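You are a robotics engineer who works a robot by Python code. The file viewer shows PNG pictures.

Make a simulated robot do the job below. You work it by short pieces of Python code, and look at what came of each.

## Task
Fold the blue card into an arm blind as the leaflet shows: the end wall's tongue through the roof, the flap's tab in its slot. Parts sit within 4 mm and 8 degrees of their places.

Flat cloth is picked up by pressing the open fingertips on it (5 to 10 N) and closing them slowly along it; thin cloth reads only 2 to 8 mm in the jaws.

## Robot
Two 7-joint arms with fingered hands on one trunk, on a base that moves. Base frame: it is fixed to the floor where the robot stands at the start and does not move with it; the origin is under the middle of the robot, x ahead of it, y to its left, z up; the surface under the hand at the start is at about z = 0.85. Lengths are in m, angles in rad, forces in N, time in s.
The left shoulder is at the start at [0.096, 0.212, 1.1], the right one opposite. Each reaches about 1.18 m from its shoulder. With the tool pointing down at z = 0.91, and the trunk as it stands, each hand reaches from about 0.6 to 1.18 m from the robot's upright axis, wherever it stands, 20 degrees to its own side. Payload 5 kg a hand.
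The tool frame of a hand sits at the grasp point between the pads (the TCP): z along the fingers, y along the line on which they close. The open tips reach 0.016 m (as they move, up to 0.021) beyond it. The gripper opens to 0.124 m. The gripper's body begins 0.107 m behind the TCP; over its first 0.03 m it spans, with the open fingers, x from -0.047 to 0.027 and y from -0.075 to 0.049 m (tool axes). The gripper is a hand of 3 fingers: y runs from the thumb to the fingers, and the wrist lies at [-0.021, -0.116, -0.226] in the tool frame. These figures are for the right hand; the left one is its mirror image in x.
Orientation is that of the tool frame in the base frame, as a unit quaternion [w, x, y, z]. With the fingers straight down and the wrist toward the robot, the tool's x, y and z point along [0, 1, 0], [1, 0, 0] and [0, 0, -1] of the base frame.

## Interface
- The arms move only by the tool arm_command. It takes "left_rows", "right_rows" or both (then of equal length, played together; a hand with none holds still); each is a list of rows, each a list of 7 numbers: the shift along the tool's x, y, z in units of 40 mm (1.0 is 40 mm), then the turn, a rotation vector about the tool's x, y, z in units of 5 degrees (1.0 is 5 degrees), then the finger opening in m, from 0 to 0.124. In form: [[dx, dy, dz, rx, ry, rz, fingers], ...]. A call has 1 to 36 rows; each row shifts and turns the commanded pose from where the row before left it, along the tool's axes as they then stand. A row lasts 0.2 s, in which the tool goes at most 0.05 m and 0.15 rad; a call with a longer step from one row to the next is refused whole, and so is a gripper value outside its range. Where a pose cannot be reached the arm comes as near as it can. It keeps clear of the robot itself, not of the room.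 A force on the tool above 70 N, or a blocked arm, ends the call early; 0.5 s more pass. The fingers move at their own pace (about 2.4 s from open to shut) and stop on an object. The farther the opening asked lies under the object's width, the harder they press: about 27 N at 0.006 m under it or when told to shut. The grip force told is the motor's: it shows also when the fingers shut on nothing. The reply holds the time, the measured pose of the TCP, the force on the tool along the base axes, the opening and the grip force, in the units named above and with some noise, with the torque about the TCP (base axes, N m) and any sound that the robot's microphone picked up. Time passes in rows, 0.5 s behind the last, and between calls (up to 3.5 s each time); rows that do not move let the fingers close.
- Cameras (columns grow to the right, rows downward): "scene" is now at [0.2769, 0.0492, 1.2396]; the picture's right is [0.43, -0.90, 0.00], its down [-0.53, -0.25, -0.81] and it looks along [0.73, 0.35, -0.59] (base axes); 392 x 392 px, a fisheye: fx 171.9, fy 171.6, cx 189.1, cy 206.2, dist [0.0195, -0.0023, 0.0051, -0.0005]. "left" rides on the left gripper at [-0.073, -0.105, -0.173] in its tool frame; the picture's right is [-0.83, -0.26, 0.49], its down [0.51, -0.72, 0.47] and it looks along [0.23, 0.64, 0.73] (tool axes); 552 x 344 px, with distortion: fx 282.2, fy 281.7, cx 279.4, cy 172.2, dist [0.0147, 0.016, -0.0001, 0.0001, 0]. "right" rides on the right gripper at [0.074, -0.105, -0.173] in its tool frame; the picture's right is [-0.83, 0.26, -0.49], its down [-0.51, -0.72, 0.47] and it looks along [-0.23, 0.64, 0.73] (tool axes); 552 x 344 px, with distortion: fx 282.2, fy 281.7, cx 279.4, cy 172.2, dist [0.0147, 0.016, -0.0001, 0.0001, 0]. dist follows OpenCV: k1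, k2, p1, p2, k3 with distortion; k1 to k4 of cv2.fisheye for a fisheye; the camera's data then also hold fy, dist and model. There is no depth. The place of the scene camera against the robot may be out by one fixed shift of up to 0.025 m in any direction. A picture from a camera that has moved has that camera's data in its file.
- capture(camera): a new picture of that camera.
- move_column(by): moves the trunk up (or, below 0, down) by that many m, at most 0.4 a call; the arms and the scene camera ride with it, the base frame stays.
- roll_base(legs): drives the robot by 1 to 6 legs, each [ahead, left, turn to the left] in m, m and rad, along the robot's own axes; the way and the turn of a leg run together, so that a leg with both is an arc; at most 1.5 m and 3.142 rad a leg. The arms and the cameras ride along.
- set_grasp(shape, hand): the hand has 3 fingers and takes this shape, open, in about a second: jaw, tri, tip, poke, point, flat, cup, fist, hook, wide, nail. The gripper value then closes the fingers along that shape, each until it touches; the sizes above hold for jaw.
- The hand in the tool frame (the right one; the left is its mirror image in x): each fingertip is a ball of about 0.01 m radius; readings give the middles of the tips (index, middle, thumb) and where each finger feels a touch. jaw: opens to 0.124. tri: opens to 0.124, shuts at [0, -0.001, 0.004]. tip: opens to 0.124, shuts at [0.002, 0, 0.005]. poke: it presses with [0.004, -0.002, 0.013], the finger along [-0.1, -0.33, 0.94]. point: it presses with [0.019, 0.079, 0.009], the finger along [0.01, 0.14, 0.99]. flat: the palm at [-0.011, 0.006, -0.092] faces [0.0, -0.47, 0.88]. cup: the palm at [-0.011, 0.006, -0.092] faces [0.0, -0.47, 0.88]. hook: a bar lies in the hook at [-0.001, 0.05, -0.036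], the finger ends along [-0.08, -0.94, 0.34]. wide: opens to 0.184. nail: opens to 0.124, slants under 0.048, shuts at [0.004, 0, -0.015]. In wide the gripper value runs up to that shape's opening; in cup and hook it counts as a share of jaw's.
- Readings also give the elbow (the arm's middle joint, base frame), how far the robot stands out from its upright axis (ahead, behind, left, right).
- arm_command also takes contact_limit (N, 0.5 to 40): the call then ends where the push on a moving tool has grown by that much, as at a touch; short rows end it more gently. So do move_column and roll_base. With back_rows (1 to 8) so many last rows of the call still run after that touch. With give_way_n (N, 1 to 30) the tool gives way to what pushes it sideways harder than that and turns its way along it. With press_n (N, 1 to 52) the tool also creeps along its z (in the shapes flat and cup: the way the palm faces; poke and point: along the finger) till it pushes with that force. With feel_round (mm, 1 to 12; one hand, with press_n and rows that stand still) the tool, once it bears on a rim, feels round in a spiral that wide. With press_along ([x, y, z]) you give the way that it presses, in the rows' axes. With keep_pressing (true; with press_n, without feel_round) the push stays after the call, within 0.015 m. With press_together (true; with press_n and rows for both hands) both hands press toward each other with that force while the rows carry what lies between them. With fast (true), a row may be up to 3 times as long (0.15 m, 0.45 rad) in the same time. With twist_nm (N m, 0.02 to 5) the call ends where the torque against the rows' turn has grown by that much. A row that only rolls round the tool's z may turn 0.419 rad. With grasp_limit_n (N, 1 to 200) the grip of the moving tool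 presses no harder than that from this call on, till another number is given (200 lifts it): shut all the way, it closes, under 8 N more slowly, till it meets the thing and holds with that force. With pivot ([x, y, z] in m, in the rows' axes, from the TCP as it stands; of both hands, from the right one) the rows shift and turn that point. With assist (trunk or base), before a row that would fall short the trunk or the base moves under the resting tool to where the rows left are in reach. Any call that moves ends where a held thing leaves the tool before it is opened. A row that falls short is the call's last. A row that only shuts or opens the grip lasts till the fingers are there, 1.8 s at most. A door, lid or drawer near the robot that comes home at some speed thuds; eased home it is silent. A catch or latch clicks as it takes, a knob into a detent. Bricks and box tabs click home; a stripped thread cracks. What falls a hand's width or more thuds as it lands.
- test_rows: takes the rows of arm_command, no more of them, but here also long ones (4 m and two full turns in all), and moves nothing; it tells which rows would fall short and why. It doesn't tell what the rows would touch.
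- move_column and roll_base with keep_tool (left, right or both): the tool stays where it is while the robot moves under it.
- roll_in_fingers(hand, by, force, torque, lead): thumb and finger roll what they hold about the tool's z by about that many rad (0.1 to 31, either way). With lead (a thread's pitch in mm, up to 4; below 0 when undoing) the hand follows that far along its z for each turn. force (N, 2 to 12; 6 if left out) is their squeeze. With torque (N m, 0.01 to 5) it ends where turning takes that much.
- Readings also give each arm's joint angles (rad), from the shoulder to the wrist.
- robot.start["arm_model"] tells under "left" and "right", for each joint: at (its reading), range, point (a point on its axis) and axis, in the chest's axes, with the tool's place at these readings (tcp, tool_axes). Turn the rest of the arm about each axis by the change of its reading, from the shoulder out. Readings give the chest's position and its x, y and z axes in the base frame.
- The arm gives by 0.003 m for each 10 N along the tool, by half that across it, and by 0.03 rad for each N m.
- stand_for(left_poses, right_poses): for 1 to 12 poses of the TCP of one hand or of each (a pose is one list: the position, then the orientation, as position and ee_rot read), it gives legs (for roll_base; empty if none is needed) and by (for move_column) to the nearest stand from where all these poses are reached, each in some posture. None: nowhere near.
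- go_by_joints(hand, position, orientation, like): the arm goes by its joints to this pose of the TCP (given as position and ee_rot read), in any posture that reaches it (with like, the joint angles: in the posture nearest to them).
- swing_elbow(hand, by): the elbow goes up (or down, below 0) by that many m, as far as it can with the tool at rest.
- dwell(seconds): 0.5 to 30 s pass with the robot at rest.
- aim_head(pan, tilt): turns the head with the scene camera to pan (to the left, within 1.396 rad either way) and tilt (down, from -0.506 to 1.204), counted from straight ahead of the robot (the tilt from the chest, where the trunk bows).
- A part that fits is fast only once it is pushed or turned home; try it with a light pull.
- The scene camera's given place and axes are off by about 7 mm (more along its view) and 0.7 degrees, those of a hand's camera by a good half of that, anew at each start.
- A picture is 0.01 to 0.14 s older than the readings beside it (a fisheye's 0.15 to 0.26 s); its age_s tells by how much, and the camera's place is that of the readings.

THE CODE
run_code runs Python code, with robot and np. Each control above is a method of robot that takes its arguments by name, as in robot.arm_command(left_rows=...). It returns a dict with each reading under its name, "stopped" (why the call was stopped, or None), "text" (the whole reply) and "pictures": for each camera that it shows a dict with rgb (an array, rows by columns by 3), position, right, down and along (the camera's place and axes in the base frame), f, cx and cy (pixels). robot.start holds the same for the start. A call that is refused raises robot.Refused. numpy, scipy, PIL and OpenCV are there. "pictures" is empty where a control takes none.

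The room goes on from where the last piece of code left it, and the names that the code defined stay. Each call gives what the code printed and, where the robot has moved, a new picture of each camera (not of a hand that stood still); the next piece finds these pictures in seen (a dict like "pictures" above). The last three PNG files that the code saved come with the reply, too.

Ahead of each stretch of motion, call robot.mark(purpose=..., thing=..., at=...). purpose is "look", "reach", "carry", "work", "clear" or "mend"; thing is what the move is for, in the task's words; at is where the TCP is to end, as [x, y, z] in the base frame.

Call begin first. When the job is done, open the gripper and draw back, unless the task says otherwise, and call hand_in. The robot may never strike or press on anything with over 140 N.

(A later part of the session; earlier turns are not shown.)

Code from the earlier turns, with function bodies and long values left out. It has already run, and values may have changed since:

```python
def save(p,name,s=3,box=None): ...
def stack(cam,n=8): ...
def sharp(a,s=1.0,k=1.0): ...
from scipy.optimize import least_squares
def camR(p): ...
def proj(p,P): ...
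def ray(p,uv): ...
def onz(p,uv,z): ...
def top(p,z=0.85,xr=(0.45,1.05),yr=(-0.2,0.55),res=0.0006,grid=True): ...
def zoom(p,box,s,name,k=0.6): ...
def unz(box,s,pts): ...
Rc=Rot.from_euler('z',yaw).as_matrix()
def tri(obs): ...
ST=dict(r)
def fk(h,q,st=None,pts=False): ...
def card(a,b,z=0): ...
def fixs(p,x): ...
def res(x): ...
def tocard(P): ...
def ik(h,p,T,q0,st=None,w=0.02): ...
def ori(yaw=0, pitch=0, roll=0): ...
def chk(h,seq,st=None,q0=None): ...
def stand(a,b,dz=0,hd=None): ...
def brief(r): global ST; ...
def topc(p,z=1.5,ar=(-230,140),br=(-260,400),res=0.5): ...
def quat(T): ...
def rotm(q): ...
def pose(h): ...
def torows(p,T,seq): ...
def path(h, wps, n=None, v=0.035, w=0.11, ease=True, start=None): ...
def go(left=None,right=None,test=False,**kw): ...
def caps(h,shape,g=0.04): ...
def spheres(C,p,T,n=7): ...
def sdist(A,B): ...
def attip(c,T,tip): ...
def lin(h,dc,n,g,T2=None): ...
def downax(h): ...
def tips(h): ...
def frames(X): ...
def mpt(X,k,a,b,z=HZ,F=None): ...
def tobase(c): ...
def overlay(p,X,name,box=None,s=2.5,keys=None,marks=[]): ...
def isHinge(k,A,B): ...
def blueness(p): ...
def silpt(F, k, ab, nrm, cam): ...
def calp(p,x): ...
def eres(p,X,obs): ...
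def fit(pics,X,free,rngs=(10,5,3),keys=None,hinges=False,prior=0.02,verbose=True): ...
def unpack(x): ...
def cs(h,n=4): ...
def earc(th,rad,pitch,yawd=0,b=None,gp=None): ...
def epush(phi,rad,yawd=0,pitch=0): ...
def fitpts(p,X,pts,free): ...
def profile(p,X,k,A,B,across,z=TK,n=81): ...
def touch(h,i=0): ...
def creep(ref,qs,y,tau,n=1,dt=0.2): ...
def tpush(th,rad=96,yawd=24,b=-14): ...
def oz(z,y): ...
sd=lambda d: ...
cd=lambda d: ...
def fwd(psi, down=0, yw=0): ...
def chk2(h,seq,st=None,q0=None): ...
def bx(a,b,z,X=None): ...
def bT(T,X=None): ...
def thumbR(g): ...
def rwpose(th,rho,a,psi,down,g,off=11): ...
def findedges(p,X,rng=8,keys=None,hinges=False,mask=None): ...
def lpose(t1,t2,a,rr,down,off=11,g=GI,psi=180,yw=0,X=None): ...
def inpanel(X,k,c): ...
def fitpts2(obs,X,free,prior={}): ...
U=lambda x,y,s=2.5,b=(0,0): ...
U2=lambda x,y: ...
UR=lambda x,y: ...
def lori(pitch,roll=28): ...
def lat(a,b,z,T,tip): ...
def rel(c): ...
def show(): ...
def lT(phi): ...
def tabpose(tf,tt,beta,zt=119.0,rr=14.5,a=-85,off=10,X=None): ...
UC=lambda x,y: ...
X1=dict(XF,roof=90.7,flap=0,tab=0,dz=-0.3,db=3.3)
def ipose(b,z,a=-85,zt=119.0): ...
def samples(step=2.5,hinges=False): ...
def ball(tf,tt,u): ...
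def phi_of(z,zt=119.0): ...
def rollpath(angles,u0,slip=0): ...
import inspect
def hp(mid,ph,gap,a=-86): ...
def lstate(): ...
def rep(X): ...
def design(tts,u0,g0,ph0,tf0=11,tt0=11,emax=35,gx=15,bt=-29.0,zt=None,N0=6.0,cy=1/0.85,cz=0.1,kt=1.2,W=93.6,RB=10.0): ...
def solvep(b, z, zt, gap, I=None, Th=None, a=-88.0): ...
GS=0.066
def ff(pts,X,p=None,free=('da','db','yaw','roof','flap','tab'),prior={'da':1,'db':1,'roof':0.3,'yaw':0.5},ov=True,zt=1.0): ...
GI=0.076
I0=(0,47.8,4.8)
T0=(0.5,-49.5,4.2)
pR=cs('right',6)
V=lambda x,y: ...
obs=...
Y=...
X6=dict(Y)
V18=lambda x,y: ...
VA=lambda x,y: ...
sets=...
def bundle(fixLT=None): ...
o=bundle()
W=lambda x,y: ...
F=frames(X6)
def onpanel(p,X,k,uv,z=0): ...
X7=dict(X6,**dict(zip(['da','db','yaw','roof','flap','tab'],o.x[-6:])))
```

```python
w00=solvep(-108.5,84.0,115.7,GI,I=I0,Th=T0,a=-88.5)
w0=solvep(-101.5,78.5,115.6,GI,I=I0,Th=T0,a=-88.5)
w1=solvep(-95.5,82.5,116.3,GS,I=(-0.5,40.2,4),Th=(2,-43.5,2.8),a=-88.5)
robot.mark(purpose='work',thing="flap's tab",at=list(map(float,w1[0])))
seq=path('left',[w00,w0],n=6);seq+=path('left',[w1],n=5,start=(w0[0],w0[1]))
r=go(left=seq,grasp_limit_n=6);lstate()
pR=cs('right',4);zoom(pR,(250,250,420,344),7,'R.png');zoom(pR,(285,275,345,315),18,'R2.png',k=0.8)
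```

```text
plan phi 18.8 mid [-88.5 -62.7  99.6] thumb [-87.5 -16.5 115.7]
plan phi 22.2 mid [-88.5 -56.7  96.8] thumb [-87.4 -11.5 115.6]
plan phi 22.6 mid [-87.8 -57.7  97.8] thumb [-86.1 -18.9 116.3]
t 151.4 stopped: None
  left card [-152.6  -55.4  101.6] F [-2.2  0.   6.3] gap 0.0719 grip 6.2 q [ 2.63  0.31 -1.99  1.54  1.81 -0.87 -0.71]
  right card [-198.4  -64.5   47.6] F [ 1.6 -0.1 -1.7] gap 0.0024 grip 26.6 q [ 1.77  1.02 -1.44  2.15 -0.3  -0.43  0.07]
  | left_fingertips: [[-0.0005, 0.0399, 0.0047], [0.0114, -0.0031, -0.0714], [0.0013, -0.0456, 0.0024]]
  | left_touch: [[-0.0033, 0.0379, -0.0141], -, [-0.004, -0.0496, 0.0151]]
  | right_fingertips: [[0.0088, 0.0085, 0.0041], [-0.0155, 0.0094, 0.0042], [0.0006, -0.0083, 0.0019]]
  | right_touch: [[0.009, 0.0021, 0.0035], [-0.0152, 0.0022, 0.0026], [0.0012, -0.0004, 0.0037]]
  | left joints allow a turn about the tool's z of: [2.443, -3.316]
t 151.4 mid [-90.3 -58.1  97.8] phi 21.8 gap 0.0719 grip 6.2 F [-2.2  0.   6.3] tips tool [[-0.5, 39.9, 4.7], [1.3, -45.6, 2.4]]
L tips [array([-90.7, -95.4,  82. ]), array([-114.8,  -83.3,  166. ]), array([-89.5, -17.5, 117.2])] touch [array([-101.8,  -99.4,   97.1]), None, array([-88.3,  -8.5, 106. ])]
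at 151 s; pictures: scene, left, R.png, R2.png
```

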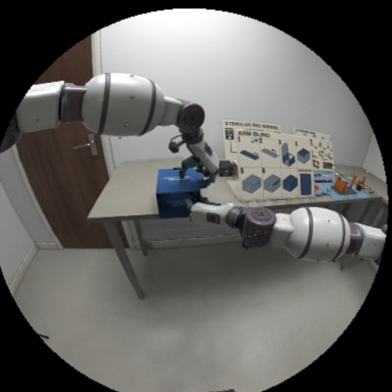

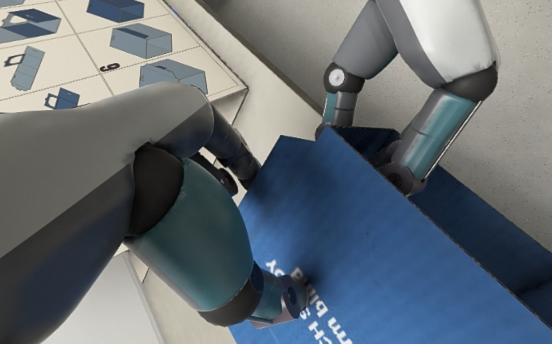

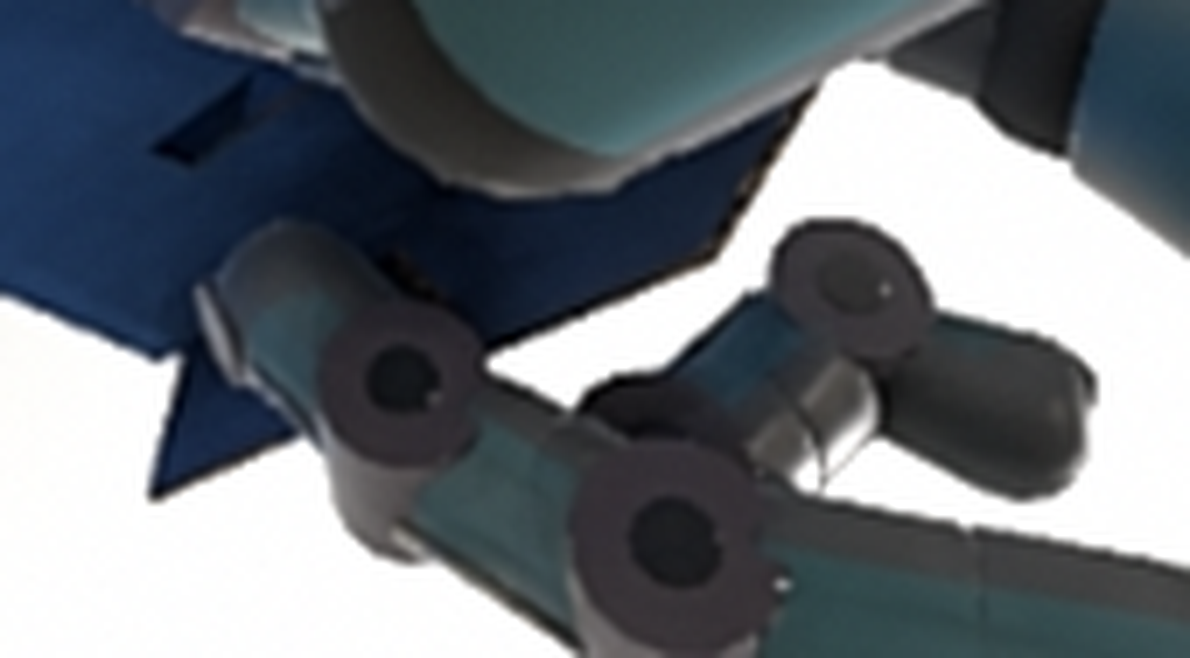

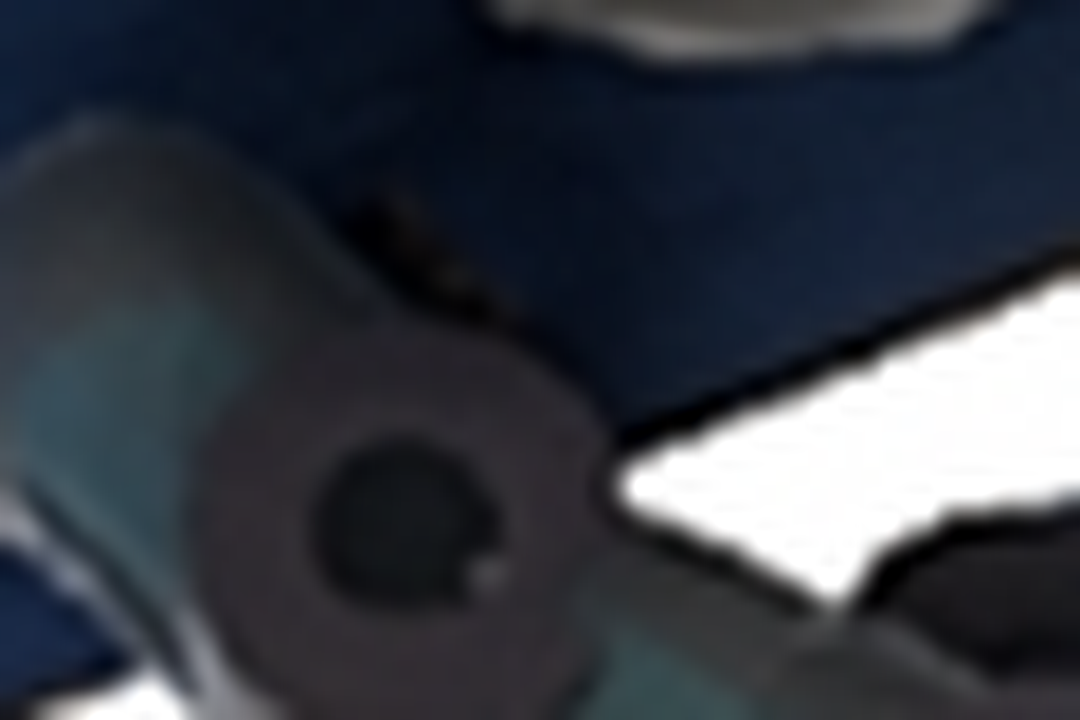

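```python
sets.append((dict(flap=16,tab=120),dict(ff=UC(152,499),fn=UC(714,256),tni=V18(412,195),e=V18(630,470),wf=UC(160,360),hf=UC(182,352))))
o=bundle();X8=dict(X6,**dict(zip(['da','db','yaw','roof','flap','tab'],o.x[-6:])));rep(X8)
```

```text
cost 8.34 [  13.2  -66.6 -102.4  -18.8 -152.4  -62.5 -107.5    1.1   13.8] sd LT 0.23 sd tab 3.0
[[-59.6   8.1  -0.7  91.3  13.    5.3]
 [-60.7   8.3  -0.4  91.2  15.7  21.5]
 [-59.    9.8  -0.4  91.1  13.3  68.8]
 [-58.8   9.6  -0.7  91.3   9.9 108.7]
 [-59.   10.3  -0.7  91.3   9.7 127.5]
 [-58.9   9.3  -0.4  91.3  13.3  85.6]
 [-58.8   9.3  -0.   91.4  16.2 125. ]]
H1 [-87.9 -67.4 105. ]; H2 [-85.7 -95.6  96.4]; tip [-86.5 -84.5  87.7]; walltop [-88.1 -64.6 103.9];
at 151 s; pictures: none, as the robot has not moved
```

```python
w=solvep(-94.2,85.7,117.0,GS,a=-90.2)
robot.mark(purpose='work',thing="flap's tab",at=list(map(float,w[0])))
seq=path('left',[w],n=3);seq+=[seq[-1]]*3
r=go(left=seq);lstate()
pR=cs('right',4);zoom(pR,(250,250,420,344),7,'R.png');zoom(pR,(285,275,345,315),18,'R2.png',k=0.8)
```

```text
plan phi 19.8 mid [-89.8 -56.2  99.6] thumb [-88.9 -14.6 117. ]
t 152.7 stopped: None
  left card [-153.1  -54.4  105. ] F [-3.6 -2.1  6.2] gap 0.0719 grip 5.6 q [ 2.62  0.34 -1.97  1.56  1.81 -0.84 -0.72]
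  right card [-198.4  -64.3   47.7] F [ 1.9  1.5 -0.8] gap 0.0024 grip 27.0 q [ 1.77  1.02 -1.44  2.15 -0.3  -0.43  0.07]
  | left_mean force: [-3.87, -0.77, 6.33]
  | left_fingertips: [[0.0003, 0.0413, 0.0044], [0.0114, -0.0031, -0.0714], [0.0015, -0.0452, 0.003]]
  | left_touch: [[-0.0019, 0.0393, -0.0141], -, [-0.0042, -0.0502, 0.0146]]
  | right_mean force: [2.33, 0.58, -1.34]
  | right_fingertips: [[0.0088, 0.0085, 0.0041], [-0.0155, 0.0094, 0.0042], [0.0006, -0.0083, 0.0019]]
  | right_touch: [[0.0096, 0.0016, 0.0027], [-0.0161, 0.0014, 0.0033], [0.001, 0.0, 0.0032]]
  | left joints allow a turn about the tool's z of: [2.443, -3.316]
t 152.7 mid [-90.9 -57.4 101.1] phi 18.9 gap 0.0719 grip 5.6 F [-3.6 -2.1  6.2] tips tool [[0.3, 41.3, 4.4], [1.5, -45.3, 3.0]]
L tips [array([-90.8, -96.9,  87.4]), array([-115.7,  -78.9,  170.4]), array([-89.4, -16. , 117.9])] touch [array([-101.4, -100.1,  102.6]), None, array([-88.9,  -7. , 107.4])]
at 153 s; pictures: scene, left, R.png, R2.png
```

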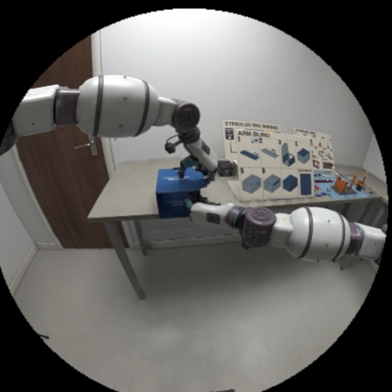

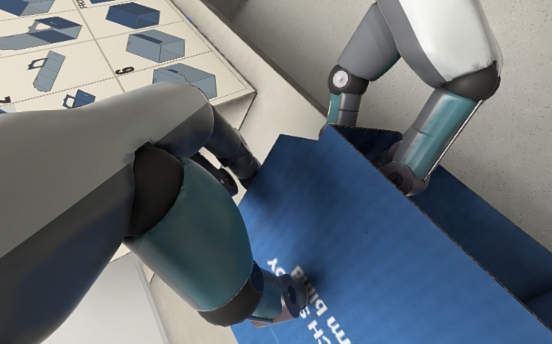

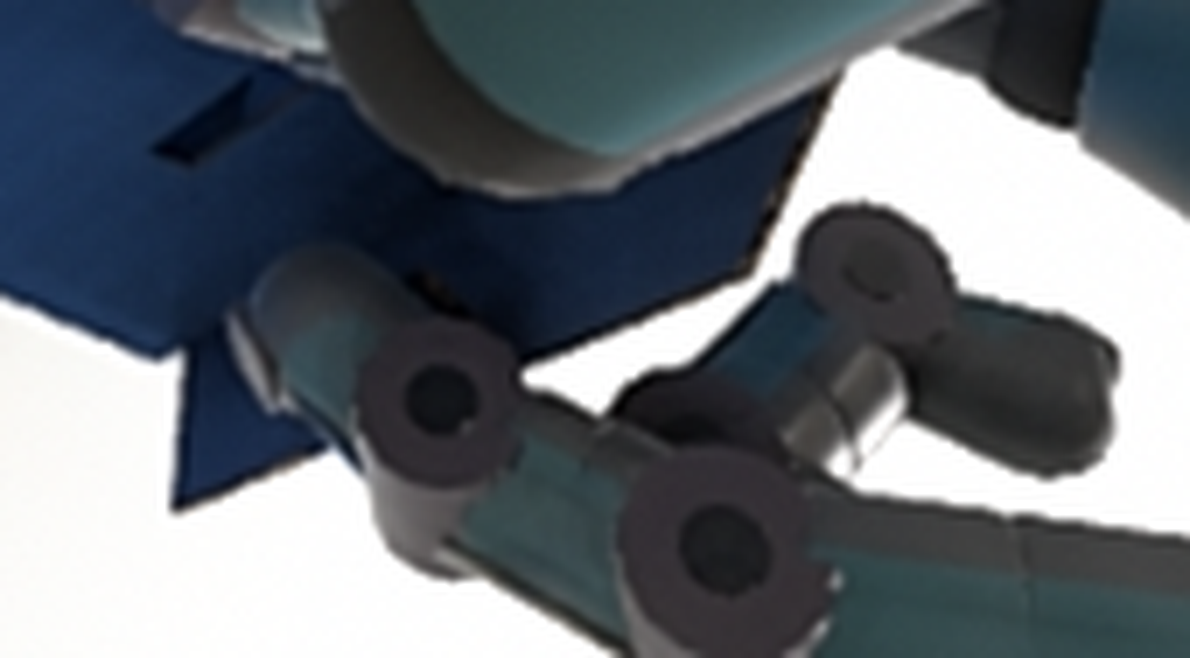

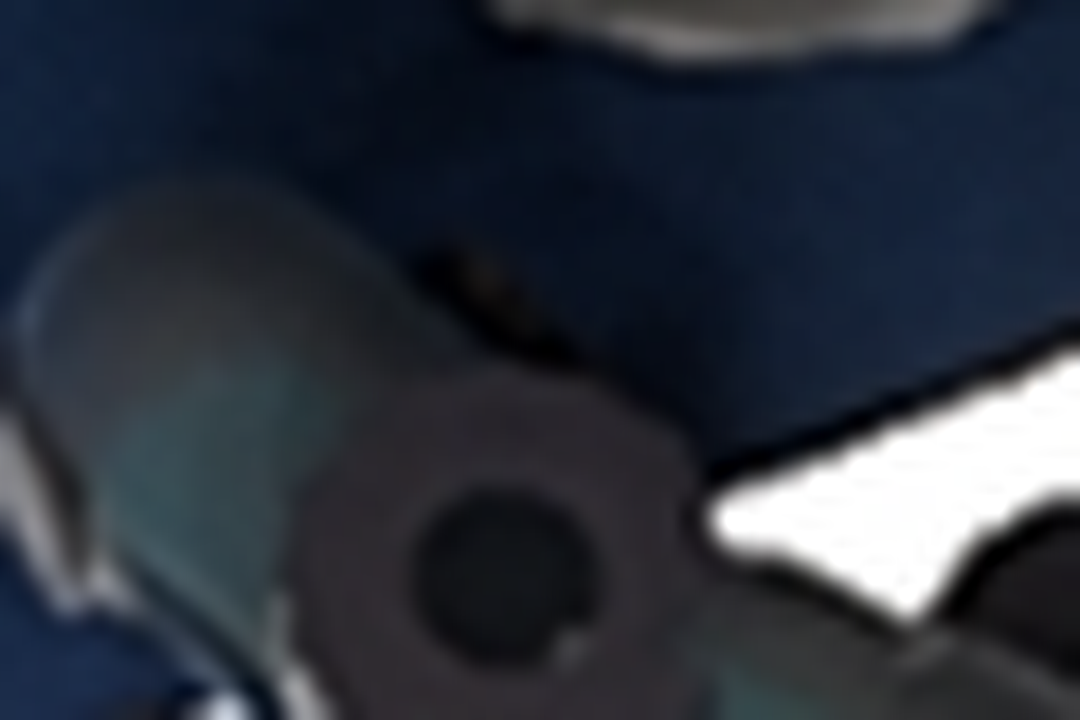

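```python
sets.append((dict(flap=8,tab=128),dict(ff=UC(175,514),fn=UC(750,272),tni=V18(482,245),e=V18(720,495),wf=UC(160,360),hf=UC(187,348))))
o=bundle();X8=dict(X6,**dict(zip(['da','db','yaw','roof','flap','tab'],o.x[-6:])));rep(X8)
```

```text
cost 8.84 [  13.   -66.4 -102.1  -19.  -152.4  -62.6 -107.6    0.8   13.4] sd LT 0.19 sd tab 3.0
[[-5.960e+01  8.400e+00 -7.000e-01  9.130e+01  1.300e+01  4.900e+00]
 [-6.080e+01  8.600e+00 -4.000e-01  9.120e+01  1.560e+01  2.130e+01]
 [-5.910e+01  1.000e+01 -4.000e-01  9.110e+01  1.340e+01  6.930e+01]
 [-5.890e+01  9.800e+00 -7.000e-01  9.130e+01  9.900e+00  1.097e+02]
 [-5.910e+01  1.050e+01 -7.000e-01  9.130e+01  9.800e+00  1.284e+02]
 [-5.890e+01  9.500e+00 -4.000e-01  9.130e+01  1.340e+01  8.630e+01]
 [-5.890e+01  9.500e+00  0.000e+00  9.140e+01  1.630e+01  1.258e+02]
 [-5.920e+01  9.900e+00 -1.000e-01  9.130e+01  9.200e+00  1.312e+02]]
H1 [-88.4 -66.9 105.2]; H2 [-86.2 -95.8 100.2]; tip [-87.1 -84.9  91.3]; walltop [-88.7 -64.  103.9];
at 153 s; pictures: none, as the robot has not moved
```

```python
X1o=dict(X1);X1=dict(X8)
lstate();print('R tips',[rel(c) for c in tips('right')])
w=[solvep(-119,88.5,118.5,GI,I=I0,Th=T0,a=-93),solvep(-121,108,128,GI,I=I0,Th=T0,a=-112),solvep(-114,114,132,GI,I=I0,Th=T0,a=-129)]
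robot.mark(purpose='reach',thing="flap",at=list(map(float,w[-1][0])))
seq=path('left',[w[0]],n=4);seq+=path('left',w[1:],n=6,start=(w[0][0],w[0][1]))
go(left=seq,test=True)
r=go(left=seq);lstate()
pR=cs('right',6);zoom(pR,(250,250,420,344),7,'R.png');zoom(pR,(268,275,338,330),16,'R2.png',k=0.8)
```

```text
t 152.7 mid [-91.7 -63.7 100.7] phi 18.9 gap 0.0719 grip 5.6 F [-3.6 -2.1  6.2] tips tool [[0.3, 41.3, 4.4], [1.5, -45.3, 3.0]]
L tips [array([ -94.7, -103.1,   87. ]), array([-118.1,  -83.3,  170.1]), array([-87.1, -22.6, 117.6])] touch [array([-105.4, -105.5,  102.2]), None, array([-85.9, -13.6, 107.1])]
R tips [array([-136.1,  -66. ,   38. ]), array([-133.8,  -65.3,   62.2]), array([-136.8,  -83. ,   46.1])]
plan phi 17.8 mid [-93.1 -72.9 103.3] thumb [-92.  -26.5 118.5]
plan phi 11.7 mid [-112.1  -73.6  117.8] thumb [-111.   -25.8  128. ]
plan phi 10.5 mid [-129.1  -66.4  122.8] thumb [-128.   -18.4  132. ]
every row is in reach
left fingertips at the last pose, as now bent (base frame): [[0.542, -0.036, 0.964], [0.527, 0.002, 1.042], [0.565, 0.045, 0.979]]
t 155.1 stopped: None
  left card [-188.7  -55.5  122.9] F [-1.3 -0.7  0.9] gap 0.0771 grip 0.2 q [ 2.65  0.44 -1.96  1.71  1.74 -0.71 -0.51]
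  right card [-198.8  -64.4   47.7] F [-0.7 -0.4  0.8] gap 0.0017 grip 27.0 q [ 1.76  1.02 -1.44  2.15 -0.3  -0.43  0.07]
  | left_fingertips: [[0.0004, 0.0476, 0.0044], [0.0133, -0.0048, -0.0565], [-0.0004, -0.049, 0.0038]]
  | left_touch: [-, -, [-0.0052, -0.0541, 0.0158]]
  | right_fingertips: [[0.0056, 0.0071, 0.0032], [-0.0155, 0.0094, 0.0042], [-0.0006, -0.0082, 0.0013]]
  | right_touch: [[0.0046, 0.0005, 0.0027], [-0.0159, 0.0009, 0.0044], [-0.0012, -0.0005, 0.0032]]
  | left joints allow a turn about the tool's z of: [2.793, -3.142]
t 155.1 mid [-127.3  -65.6  118.4] phi 8.8 gap 0.0771 grip 0.2 F [-1.3 -0.7  0.9] tips tool [[0.4, 47.6, 4.4], [-0.4, -48.9, 3.8]]
L tips [array([-127.3, -113.2,  110.8]), array([-144.1,  -71. ,  178.3]), array([-127.1,  -17.9,  126.8])] touch [None, None, array([-125.6,  -10.8,  115. ])]
at 155 s; pictures: scene, left, R.png, R2.png
```

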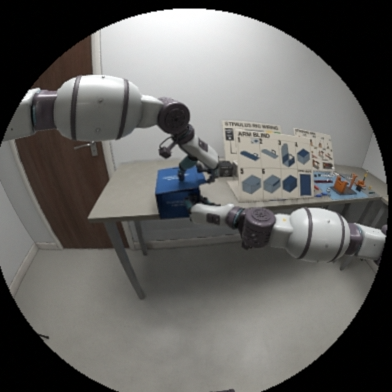

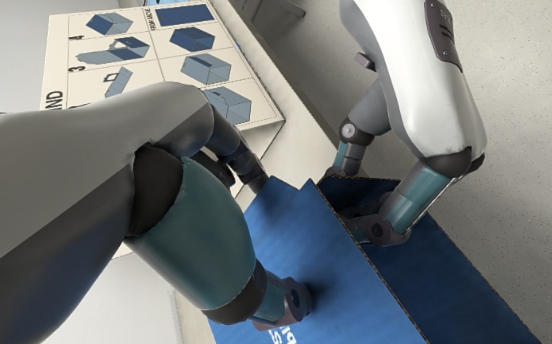

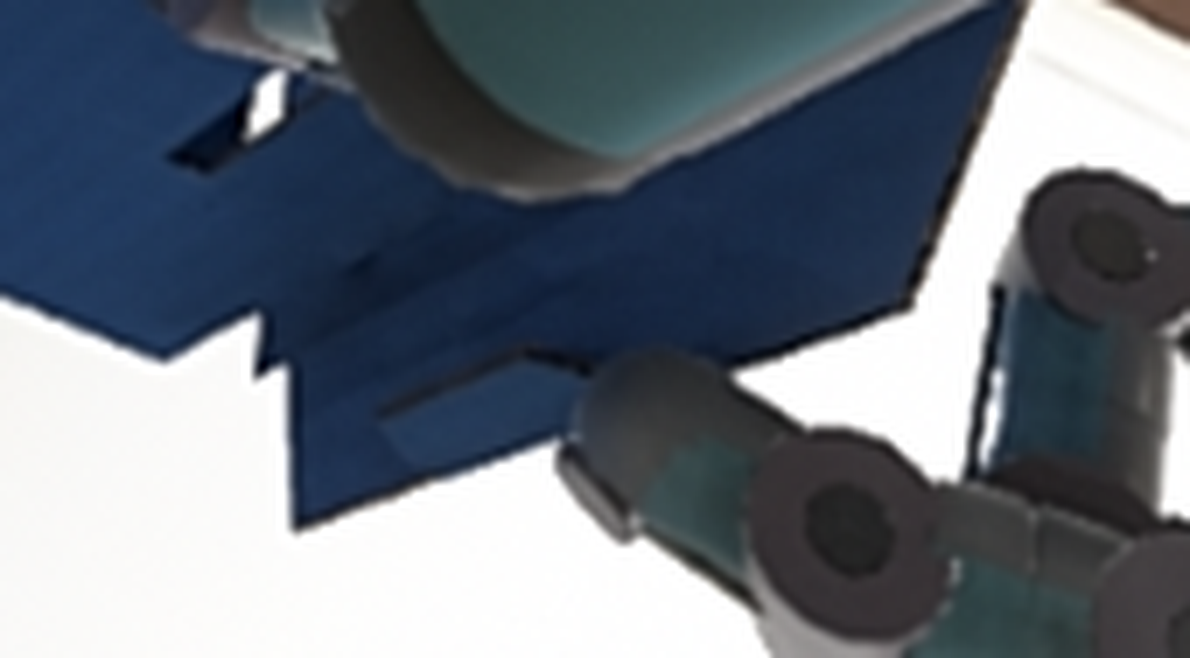

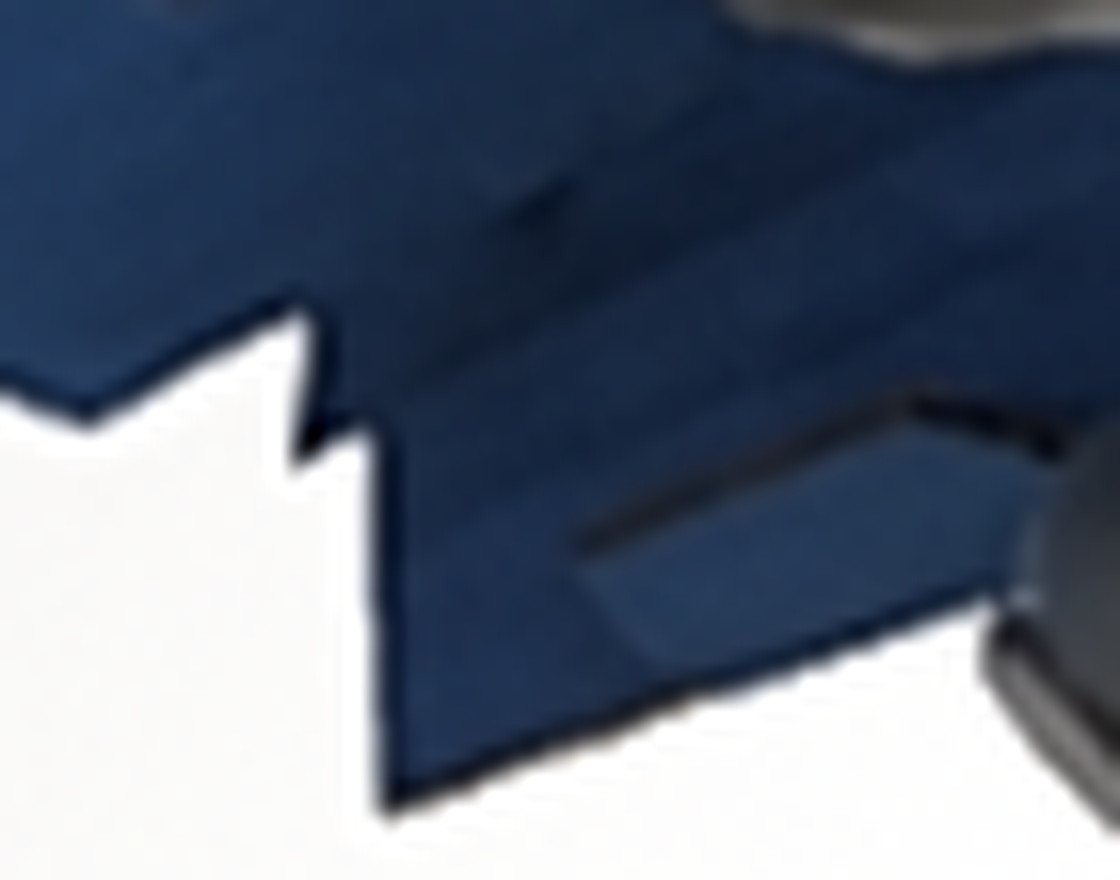

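```python
V2=lambda x,y:U(x,y,16,(268,275))
G=o.x[:9].copy()
def ff2(pts,X,p=None,free=('da','db','yaw','roof','flap','tab'),prior={'da':2,'db':1.5,'yaw':0.7}):
    p=p or pR;g=G
    M=dict(ff=('flap',g[3],349.5,.5),fn=('flap',g[4],349.5,0),rf=('flap',g[5],349.5,.5),rn=('flap',g[6],349.5,0),tfo=('tab',g[1],349.5+g[0],0),tno=('tab',g[2],349.5+g[0],0),tfi=('tab',g[1],349.5+g[0],2),tni=('tab',g[2],349.5+g[0],2),hf=('flap',g[7],320,2),wf=('rw',g[8],-172.5,0),roof=('roof',g[8],320,1),sl=('rw',-58.5,-138.5,0),su=('rw',-58.2,-145.9,0))
    Z=fitpts2([(p,M[k],v) for k,v in pts.items()],X,list(free),prior);rep(Z);return Z
Y=ff2(dict(ff=V2(385,822),fn=UC(912,308),tfo=V2(577,565),tno=V2(905,428),tni=V2(922,382),hf=V2(368,425),wf=V2(90,432),roof=V2(295,472),sl=UC(166,157),su=UC(205,176)),dict(X8,roof=85,flap=12,tab=92))
X9=dict(Y)
overlay(pR,Y,'Ro.png',(250,250,420,344),7,keys=['rw','roof','flap','tab'],marks=[tips('left')[0]])
pS=stack('scene',8);zoom(pS,(145,155,225,225),14,'S.png')
pL=cs('left',4);zoom(pL,(150,120,552,344),3,'L.png')
```

```text
{'da': -61.86, 'db': 10.71, 'yaw': -0.23, 'roof': 84.77, 'flap': 13.91, 'tab': 97.45} [-0.7  1.5  0.3  1.5 -1.   0.1 -0.1 -0.7 -0.4  0.1 -0.4  2.4 -0.1 -1.8
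  0.   2.3 -0.5 -3.5  0.4 -3.  -0.7  0.3 -0.1]
H1 [-92.8 -71.8 121.2]; H2 [ -92.9 -101.   117.1]; tip [-92.9 -97.2 103.5]; walltop [-92.8 -69.7 103.5];
at 155 s; pictures: Ro.png, S.png, L.png
```

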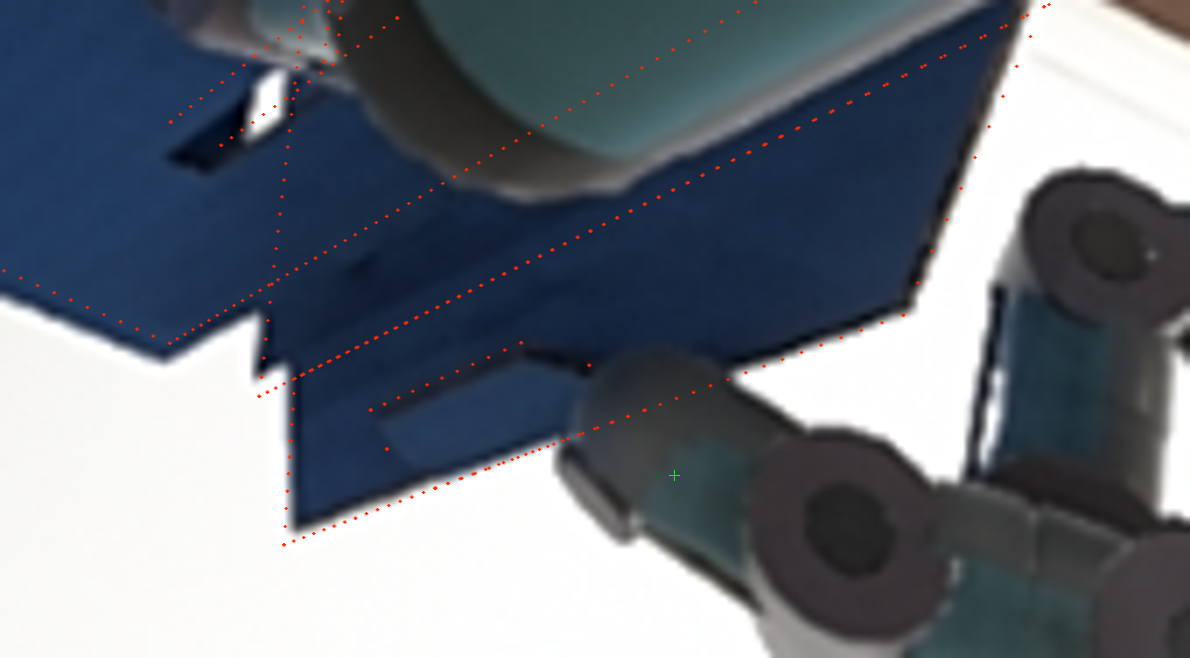

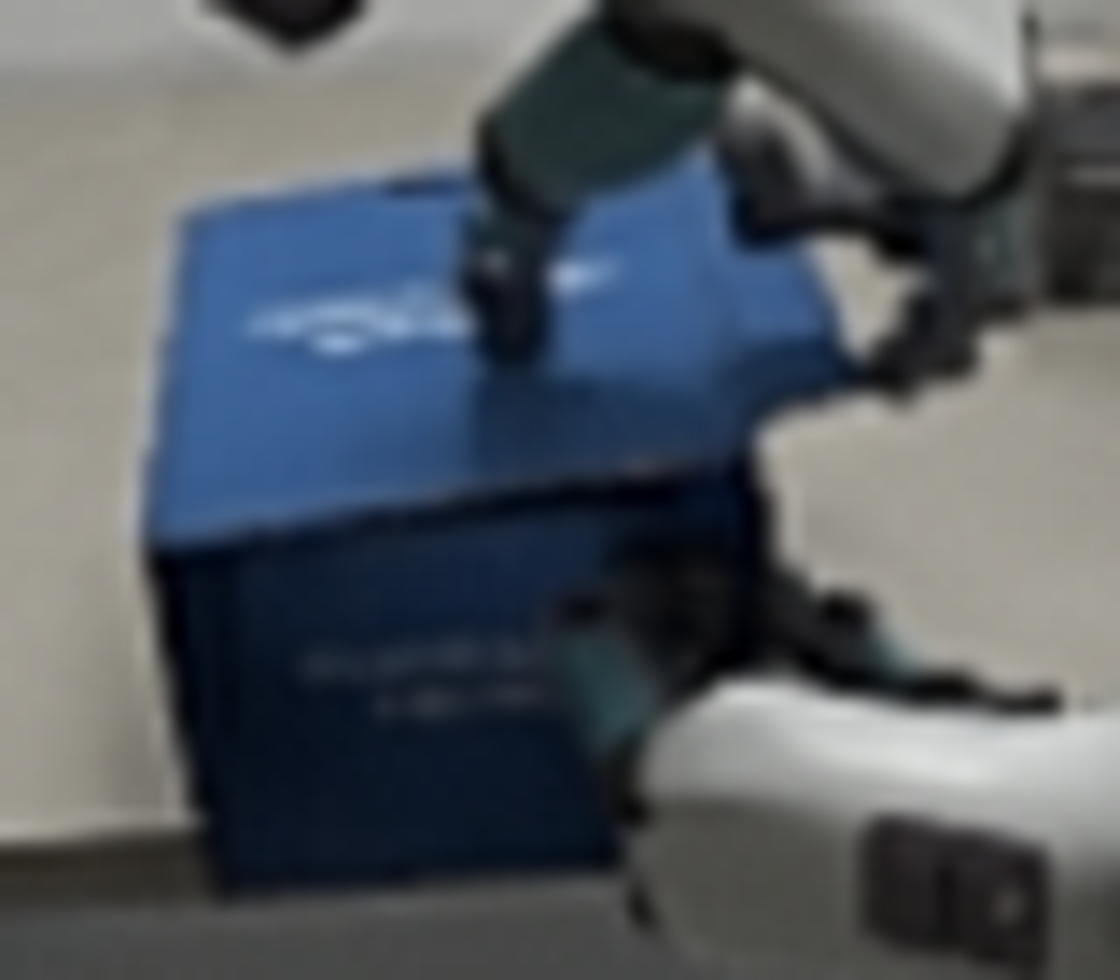

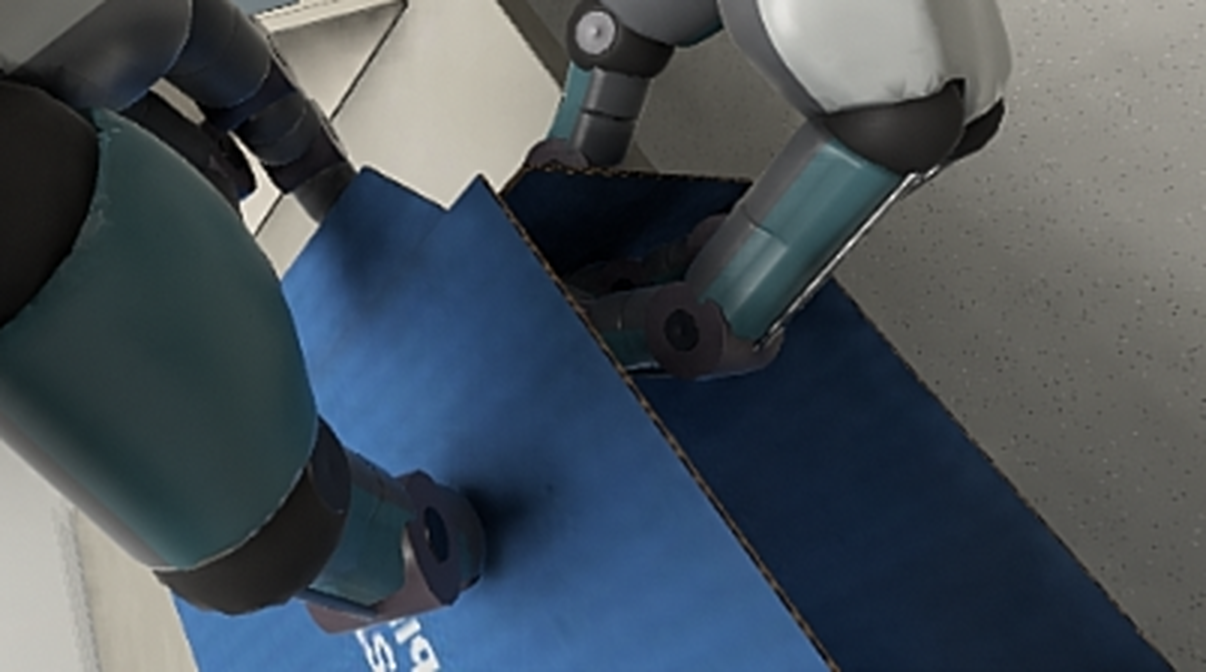

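```python
pts=dict(ff=V2(385,822),fn=UC(912,308),tfo=V2(577,565),tno=V2(905,428),tni=V2(922,382),hf=V2(368,425),wf=V2(90,432),roof=V2(295,472),sl=UC(166,157),su=UC(205,176))
Y=ff2(pts,X9,free=('da','db','yaw','lw','rw','roof','flap','tab'),prior={'da':3,'db':3,'yaw':1,'lw':2,'rw':2})
Y2=ff2({k:pts[k] for k in ('ff','fn','tfo','tno','tni','hf','roof')},X9,prior={'da':3,'db':3,'yaw':1})
sets2=list(sets)
overlay(pR,Y,'Ro.png',(268,275,348,330),14,keys=['rw','roof','flap','tab'],marks=[tips('left')[0]])
zoom(pR,(278,285,328,330),22,'R2.png',k=0.8)
print(tocard(pR['position']),pR.get('age_s'))
```

```text
{'da': -63.29, 'db': 7.34, 'yaw': 0.22, 'lw': 86.81, 'rw': 89.66, 'roof': 87.58, 'flap': 12.01, 'tab': 92.45} [-0.  -0.4  1.   0.3 -0.8  0.   0.1 -0.4 -0.4  0.1 -0.3  0.2 -0.4  0.3
  0.1  0.1 -1.  -0.6  0.  -0.2 -0.2 -0.6  0.2 -0.6 -0. ]
H1 [-93.7 -70.5 120.4]; H2 [-93.5 -99.8 117.1]; tip [-93.5 -97.6 103.2]; walltop [-93.7 -73.2 103.5]; 
{'da': -60.43, 'db': 13.18, 'yaw': 0.06, 'roof': 84.66, 'flap': 11.42, 'tab': 93.34} [ 0.4 -0.4  0.3  0.2 -0.5  0.1  0.2 -0.4 -0.3  0.2 -0.3  0.3  0.1  0.2
  0.2  0.4  0.1]
H1 [-91.  -69.3 121.5]; H2 [-90.9 -98.7 118.7]; tip [-90.9 -96.5 104.8]; walltop [-91.  -67.2 103.5]; 
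[-371.37469567 -180.67110749  -12.25517783] 0.022
at 155 s; pictures: Ro.png, R2.png
```

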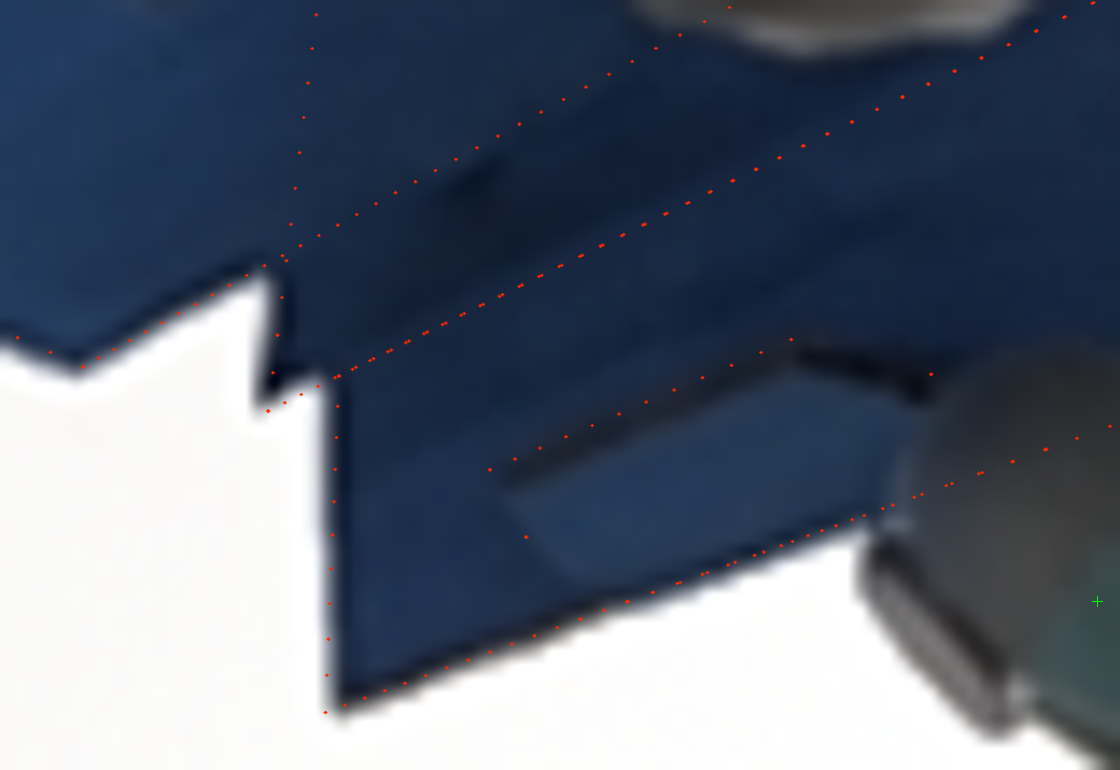

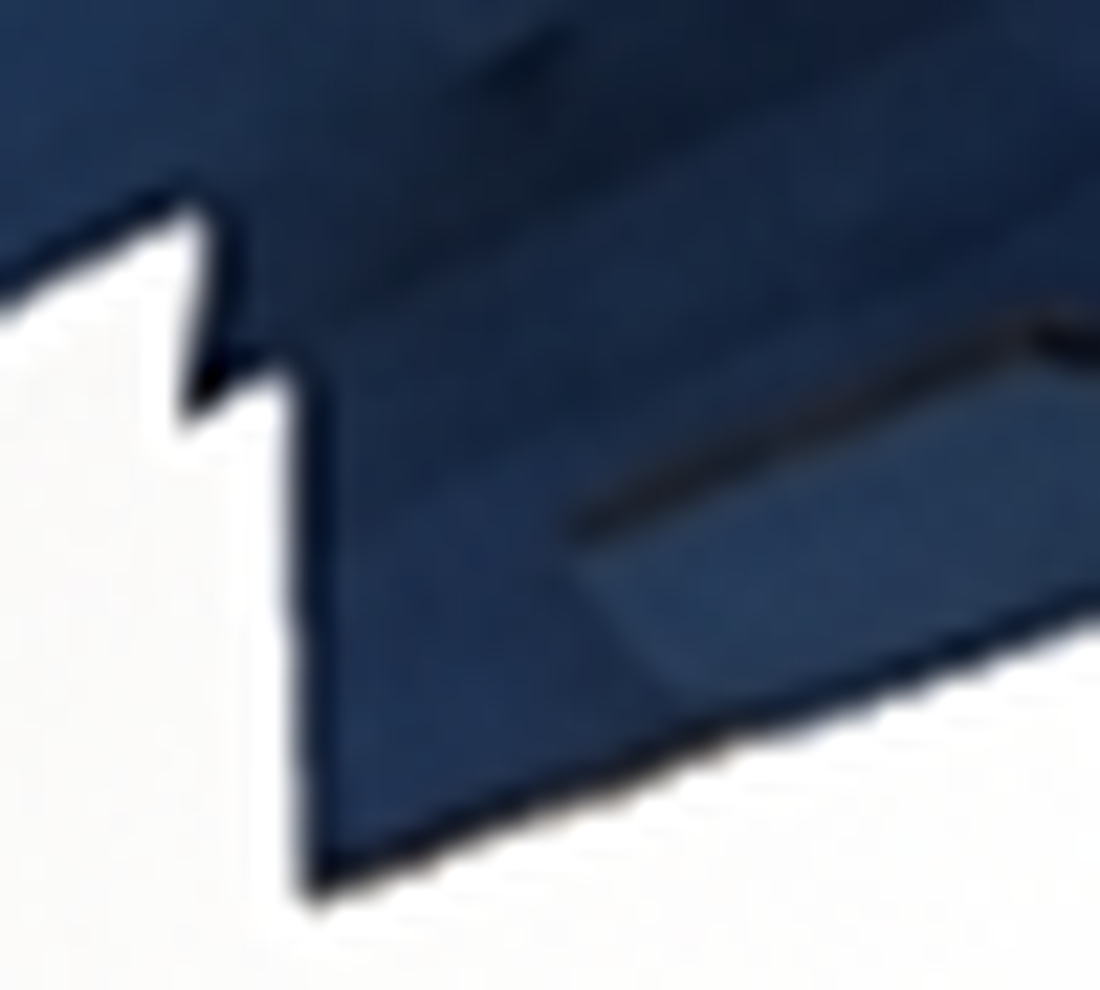

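```python
AP=-130
w=[solvep(-117.5,109.5,121.5,GI,a=AP+1),solvep(-114.5,107.5,116.6,GI,a=AP)]
robot.mark(purpose='work',thing="roof",at=list(map(float,w[-1][0])))
r=go(left=path('left',w,n=5));lstate()
p1=cs('right',2);zoom(p1,(250,250,420,344),7,'R1.png')
def flapw(tf,Dn,F,defl,dF=(0,0),zt=118.3,shift=0.45):
    Fb=F*sd(Dn-8);h=np.array([-74.0+shift*Fb,105.2]);e=np.array([-cd(tf),-sd(tf)]);n=np.array([-sd(tf),cd(tf)])
    if Dn>=tf: c=h+29.5*e+n+9.7*np.array([-sd(Dn),cd(Dn)])
    else: c=h+(29.5-9.7*np.radians(tf-Dn))*e+10.7*n
    print('ball',np.round(c,1),end=' ')
    return solvep(c[0]+0.4*dF[0],c[1]-0.35*dF[1],zt-0.35*dF[1],GI,I=(0.4,47.6+defl,4.5),Th=(-0.4,-49,3.9),a=AP)
th=rel(tips('left')[2]);ok=th[2]<118.5 and abs(ST['left_force'][2])<6
if ok:
    ws=[flapw(14,57,0.5,0.3),flapw(26,61,3.6,2.6,(2.6,2.2)),flapw(40,65,5.9,4.6,(4.8,3.3))]
    robot.mark(purpose='work',thing="flap",at=list(map(float,ws[-1][0])))
    r=go(left=path('left',ws,n=7));lstate()
pR=cs('right',3);zoom(pR,(250,250,420,344),7,'R.png')
```

```text
plan phi 7.3 mid [-129.2  -69.6  115.1] thumb [-129.2  -21.6  121.5]
plan phi 5.5 mid [-130.2  -66.5  111.7] thumb [-130.2  -18.3  116.6]
t 156.4 stopped: None
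  left card [-191.5  -55.1  119.6] F [-0.9 -0.5  2.9] gap 0.0768 grip 0.1 q [ 2.64  0.47 -1.96  1.73  1.75 -0.65 -0.51]
  right card [-198.7  -64.3   47.4] F [-1.   1.1 -0.1] gap 0.0016 grip 26.9 q [ 1.77  1.02 -1.44  2.15 -0.29 -0.43  0.07]
  | left_fingertips: [[0.0004, 0.0476, 0.0044], [0.0133, -0.0048, -0.0565], [-0.0004, -0.049, 0.0038]]
  | left_touch: [-, -, [-0.0047, -0.0549, 0.0159]]
  | right_fingertips: [[0.0056, 0.0071, 0.0032], [-0.0155, 0.0094, 0.0042], [-0.0006, -0.0082, 0.0013]]
  | right_touch: [[0.005, 0.001, 0.0033], [-0.0161, 0.0014, 0.0039], [-0.0006, -0.0003, 0.0037]]
  | left joints allow a turn about the tool's z of: [2.793, -0.175]
t 156.4 mid [-130.2  -65.4  115. ] phi 4.9 gap 0.0768 grip 0.1 F [-0.9 -0.5  2.9] tips tool [[0.4, 47.6, 4.4], [-0.4, -49.0, 3.8]]
L tips [array([-130. , -113.4,  110.6]), array([-146.4,  -66.9,  175.4]), array([-130.1,  -17.3,  120.1])] touch [None, None, array([-128.2,  -10.2,  108.1])]
at 156 s; pictures: scene, left, R1.png, R.png
```

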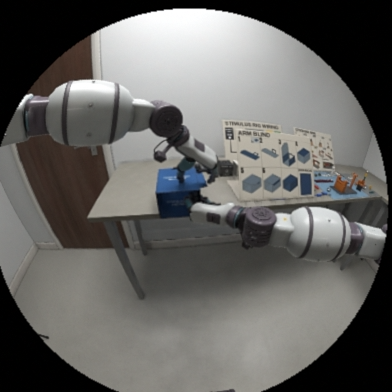

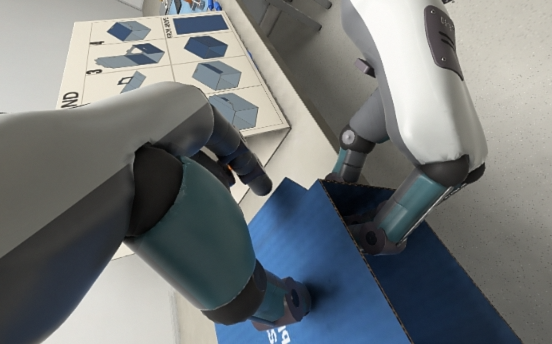

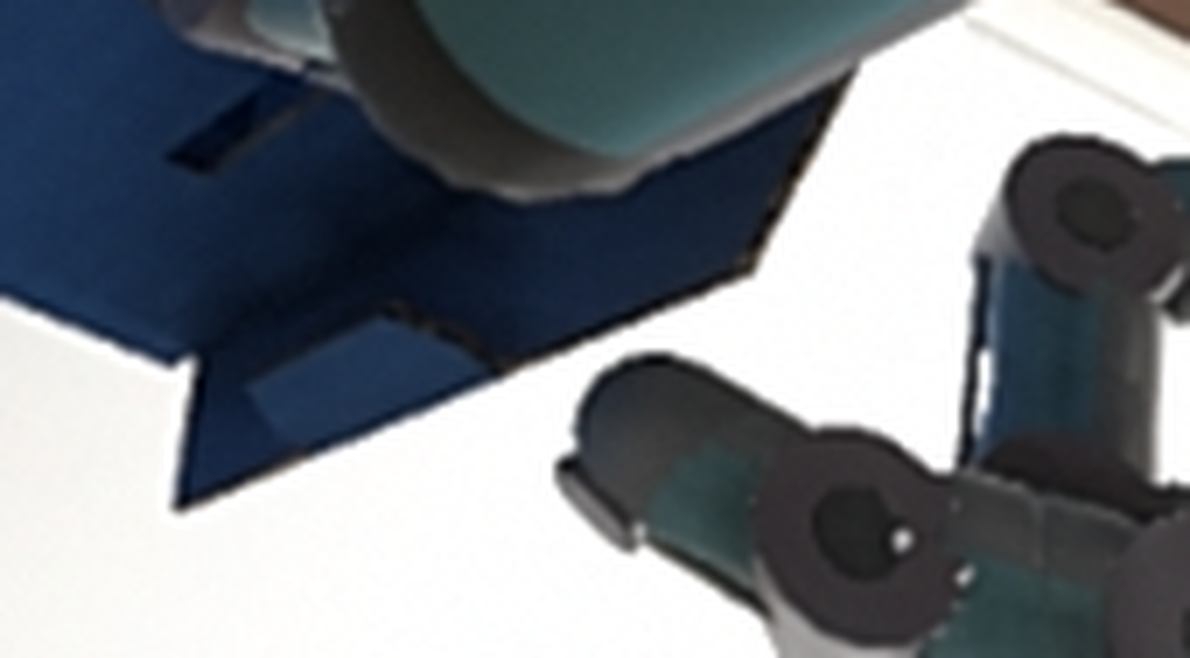

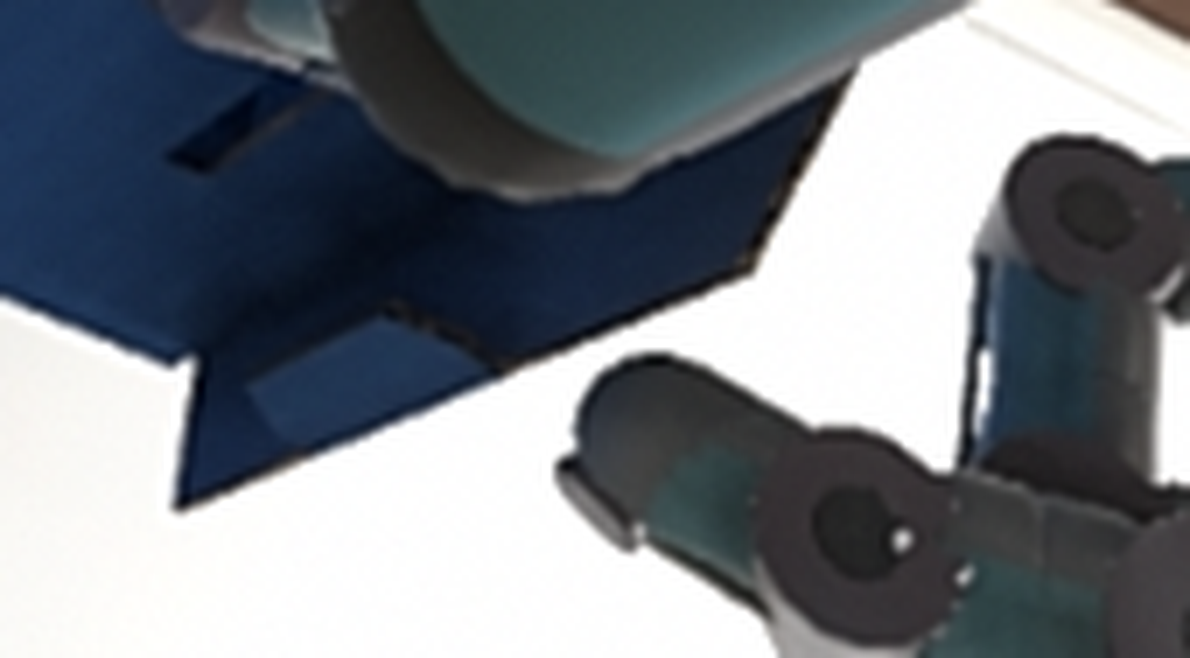

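```python
Y=ff2(dict(ff=UC(178,514),fn=UC(752,270),tfo=UC(246,386),tno=UC(385,320),tni=UC(397,298),hf=UC(195,354),wf=UC(172,367),sl=UC(165,157),su=UC(205,175)),dict(X8,flap=12,tab=93),free=('da','db','yaw','lw','roof','flap','tab'),prior={'da':3,'db':3,'yaw':1,'lw':2});X9=dict(Y)
print('edge',rel(mpt(Y,'flap',-130,349.5,0)))
overlay(pR,Y,'Ro.png',(250,250,420,344),7,keys=['rw','flap','tab'],marks=[tips('left')[0]])
```

```text
{'da': -62.68, 'db': 7.41, 'yaw': 0.0, 'lw': 88.8, 'roof': 91.93, 'flap': 11.46, 'tab': 94.5} [-0.2  0.   1.2  0.3 -0.1 -0.1 -0.2 -0.7 -0.9  0.3  0.  -0.1 -1.3  0.1
 -0.6 -0.6  0.2  0.  -0.6 -0.4  0.1 -0.1]
H1 [-93.3 -74.8 104.6]; H2 [ -93.3 -103.6   98.4]; tip [-93.3 -99.5  84.9]; walltop [-93.4 -73.  103.5]; 
edge [-133.3 -103.9   99.4]
at 156 s; pictures: Ro.png
```

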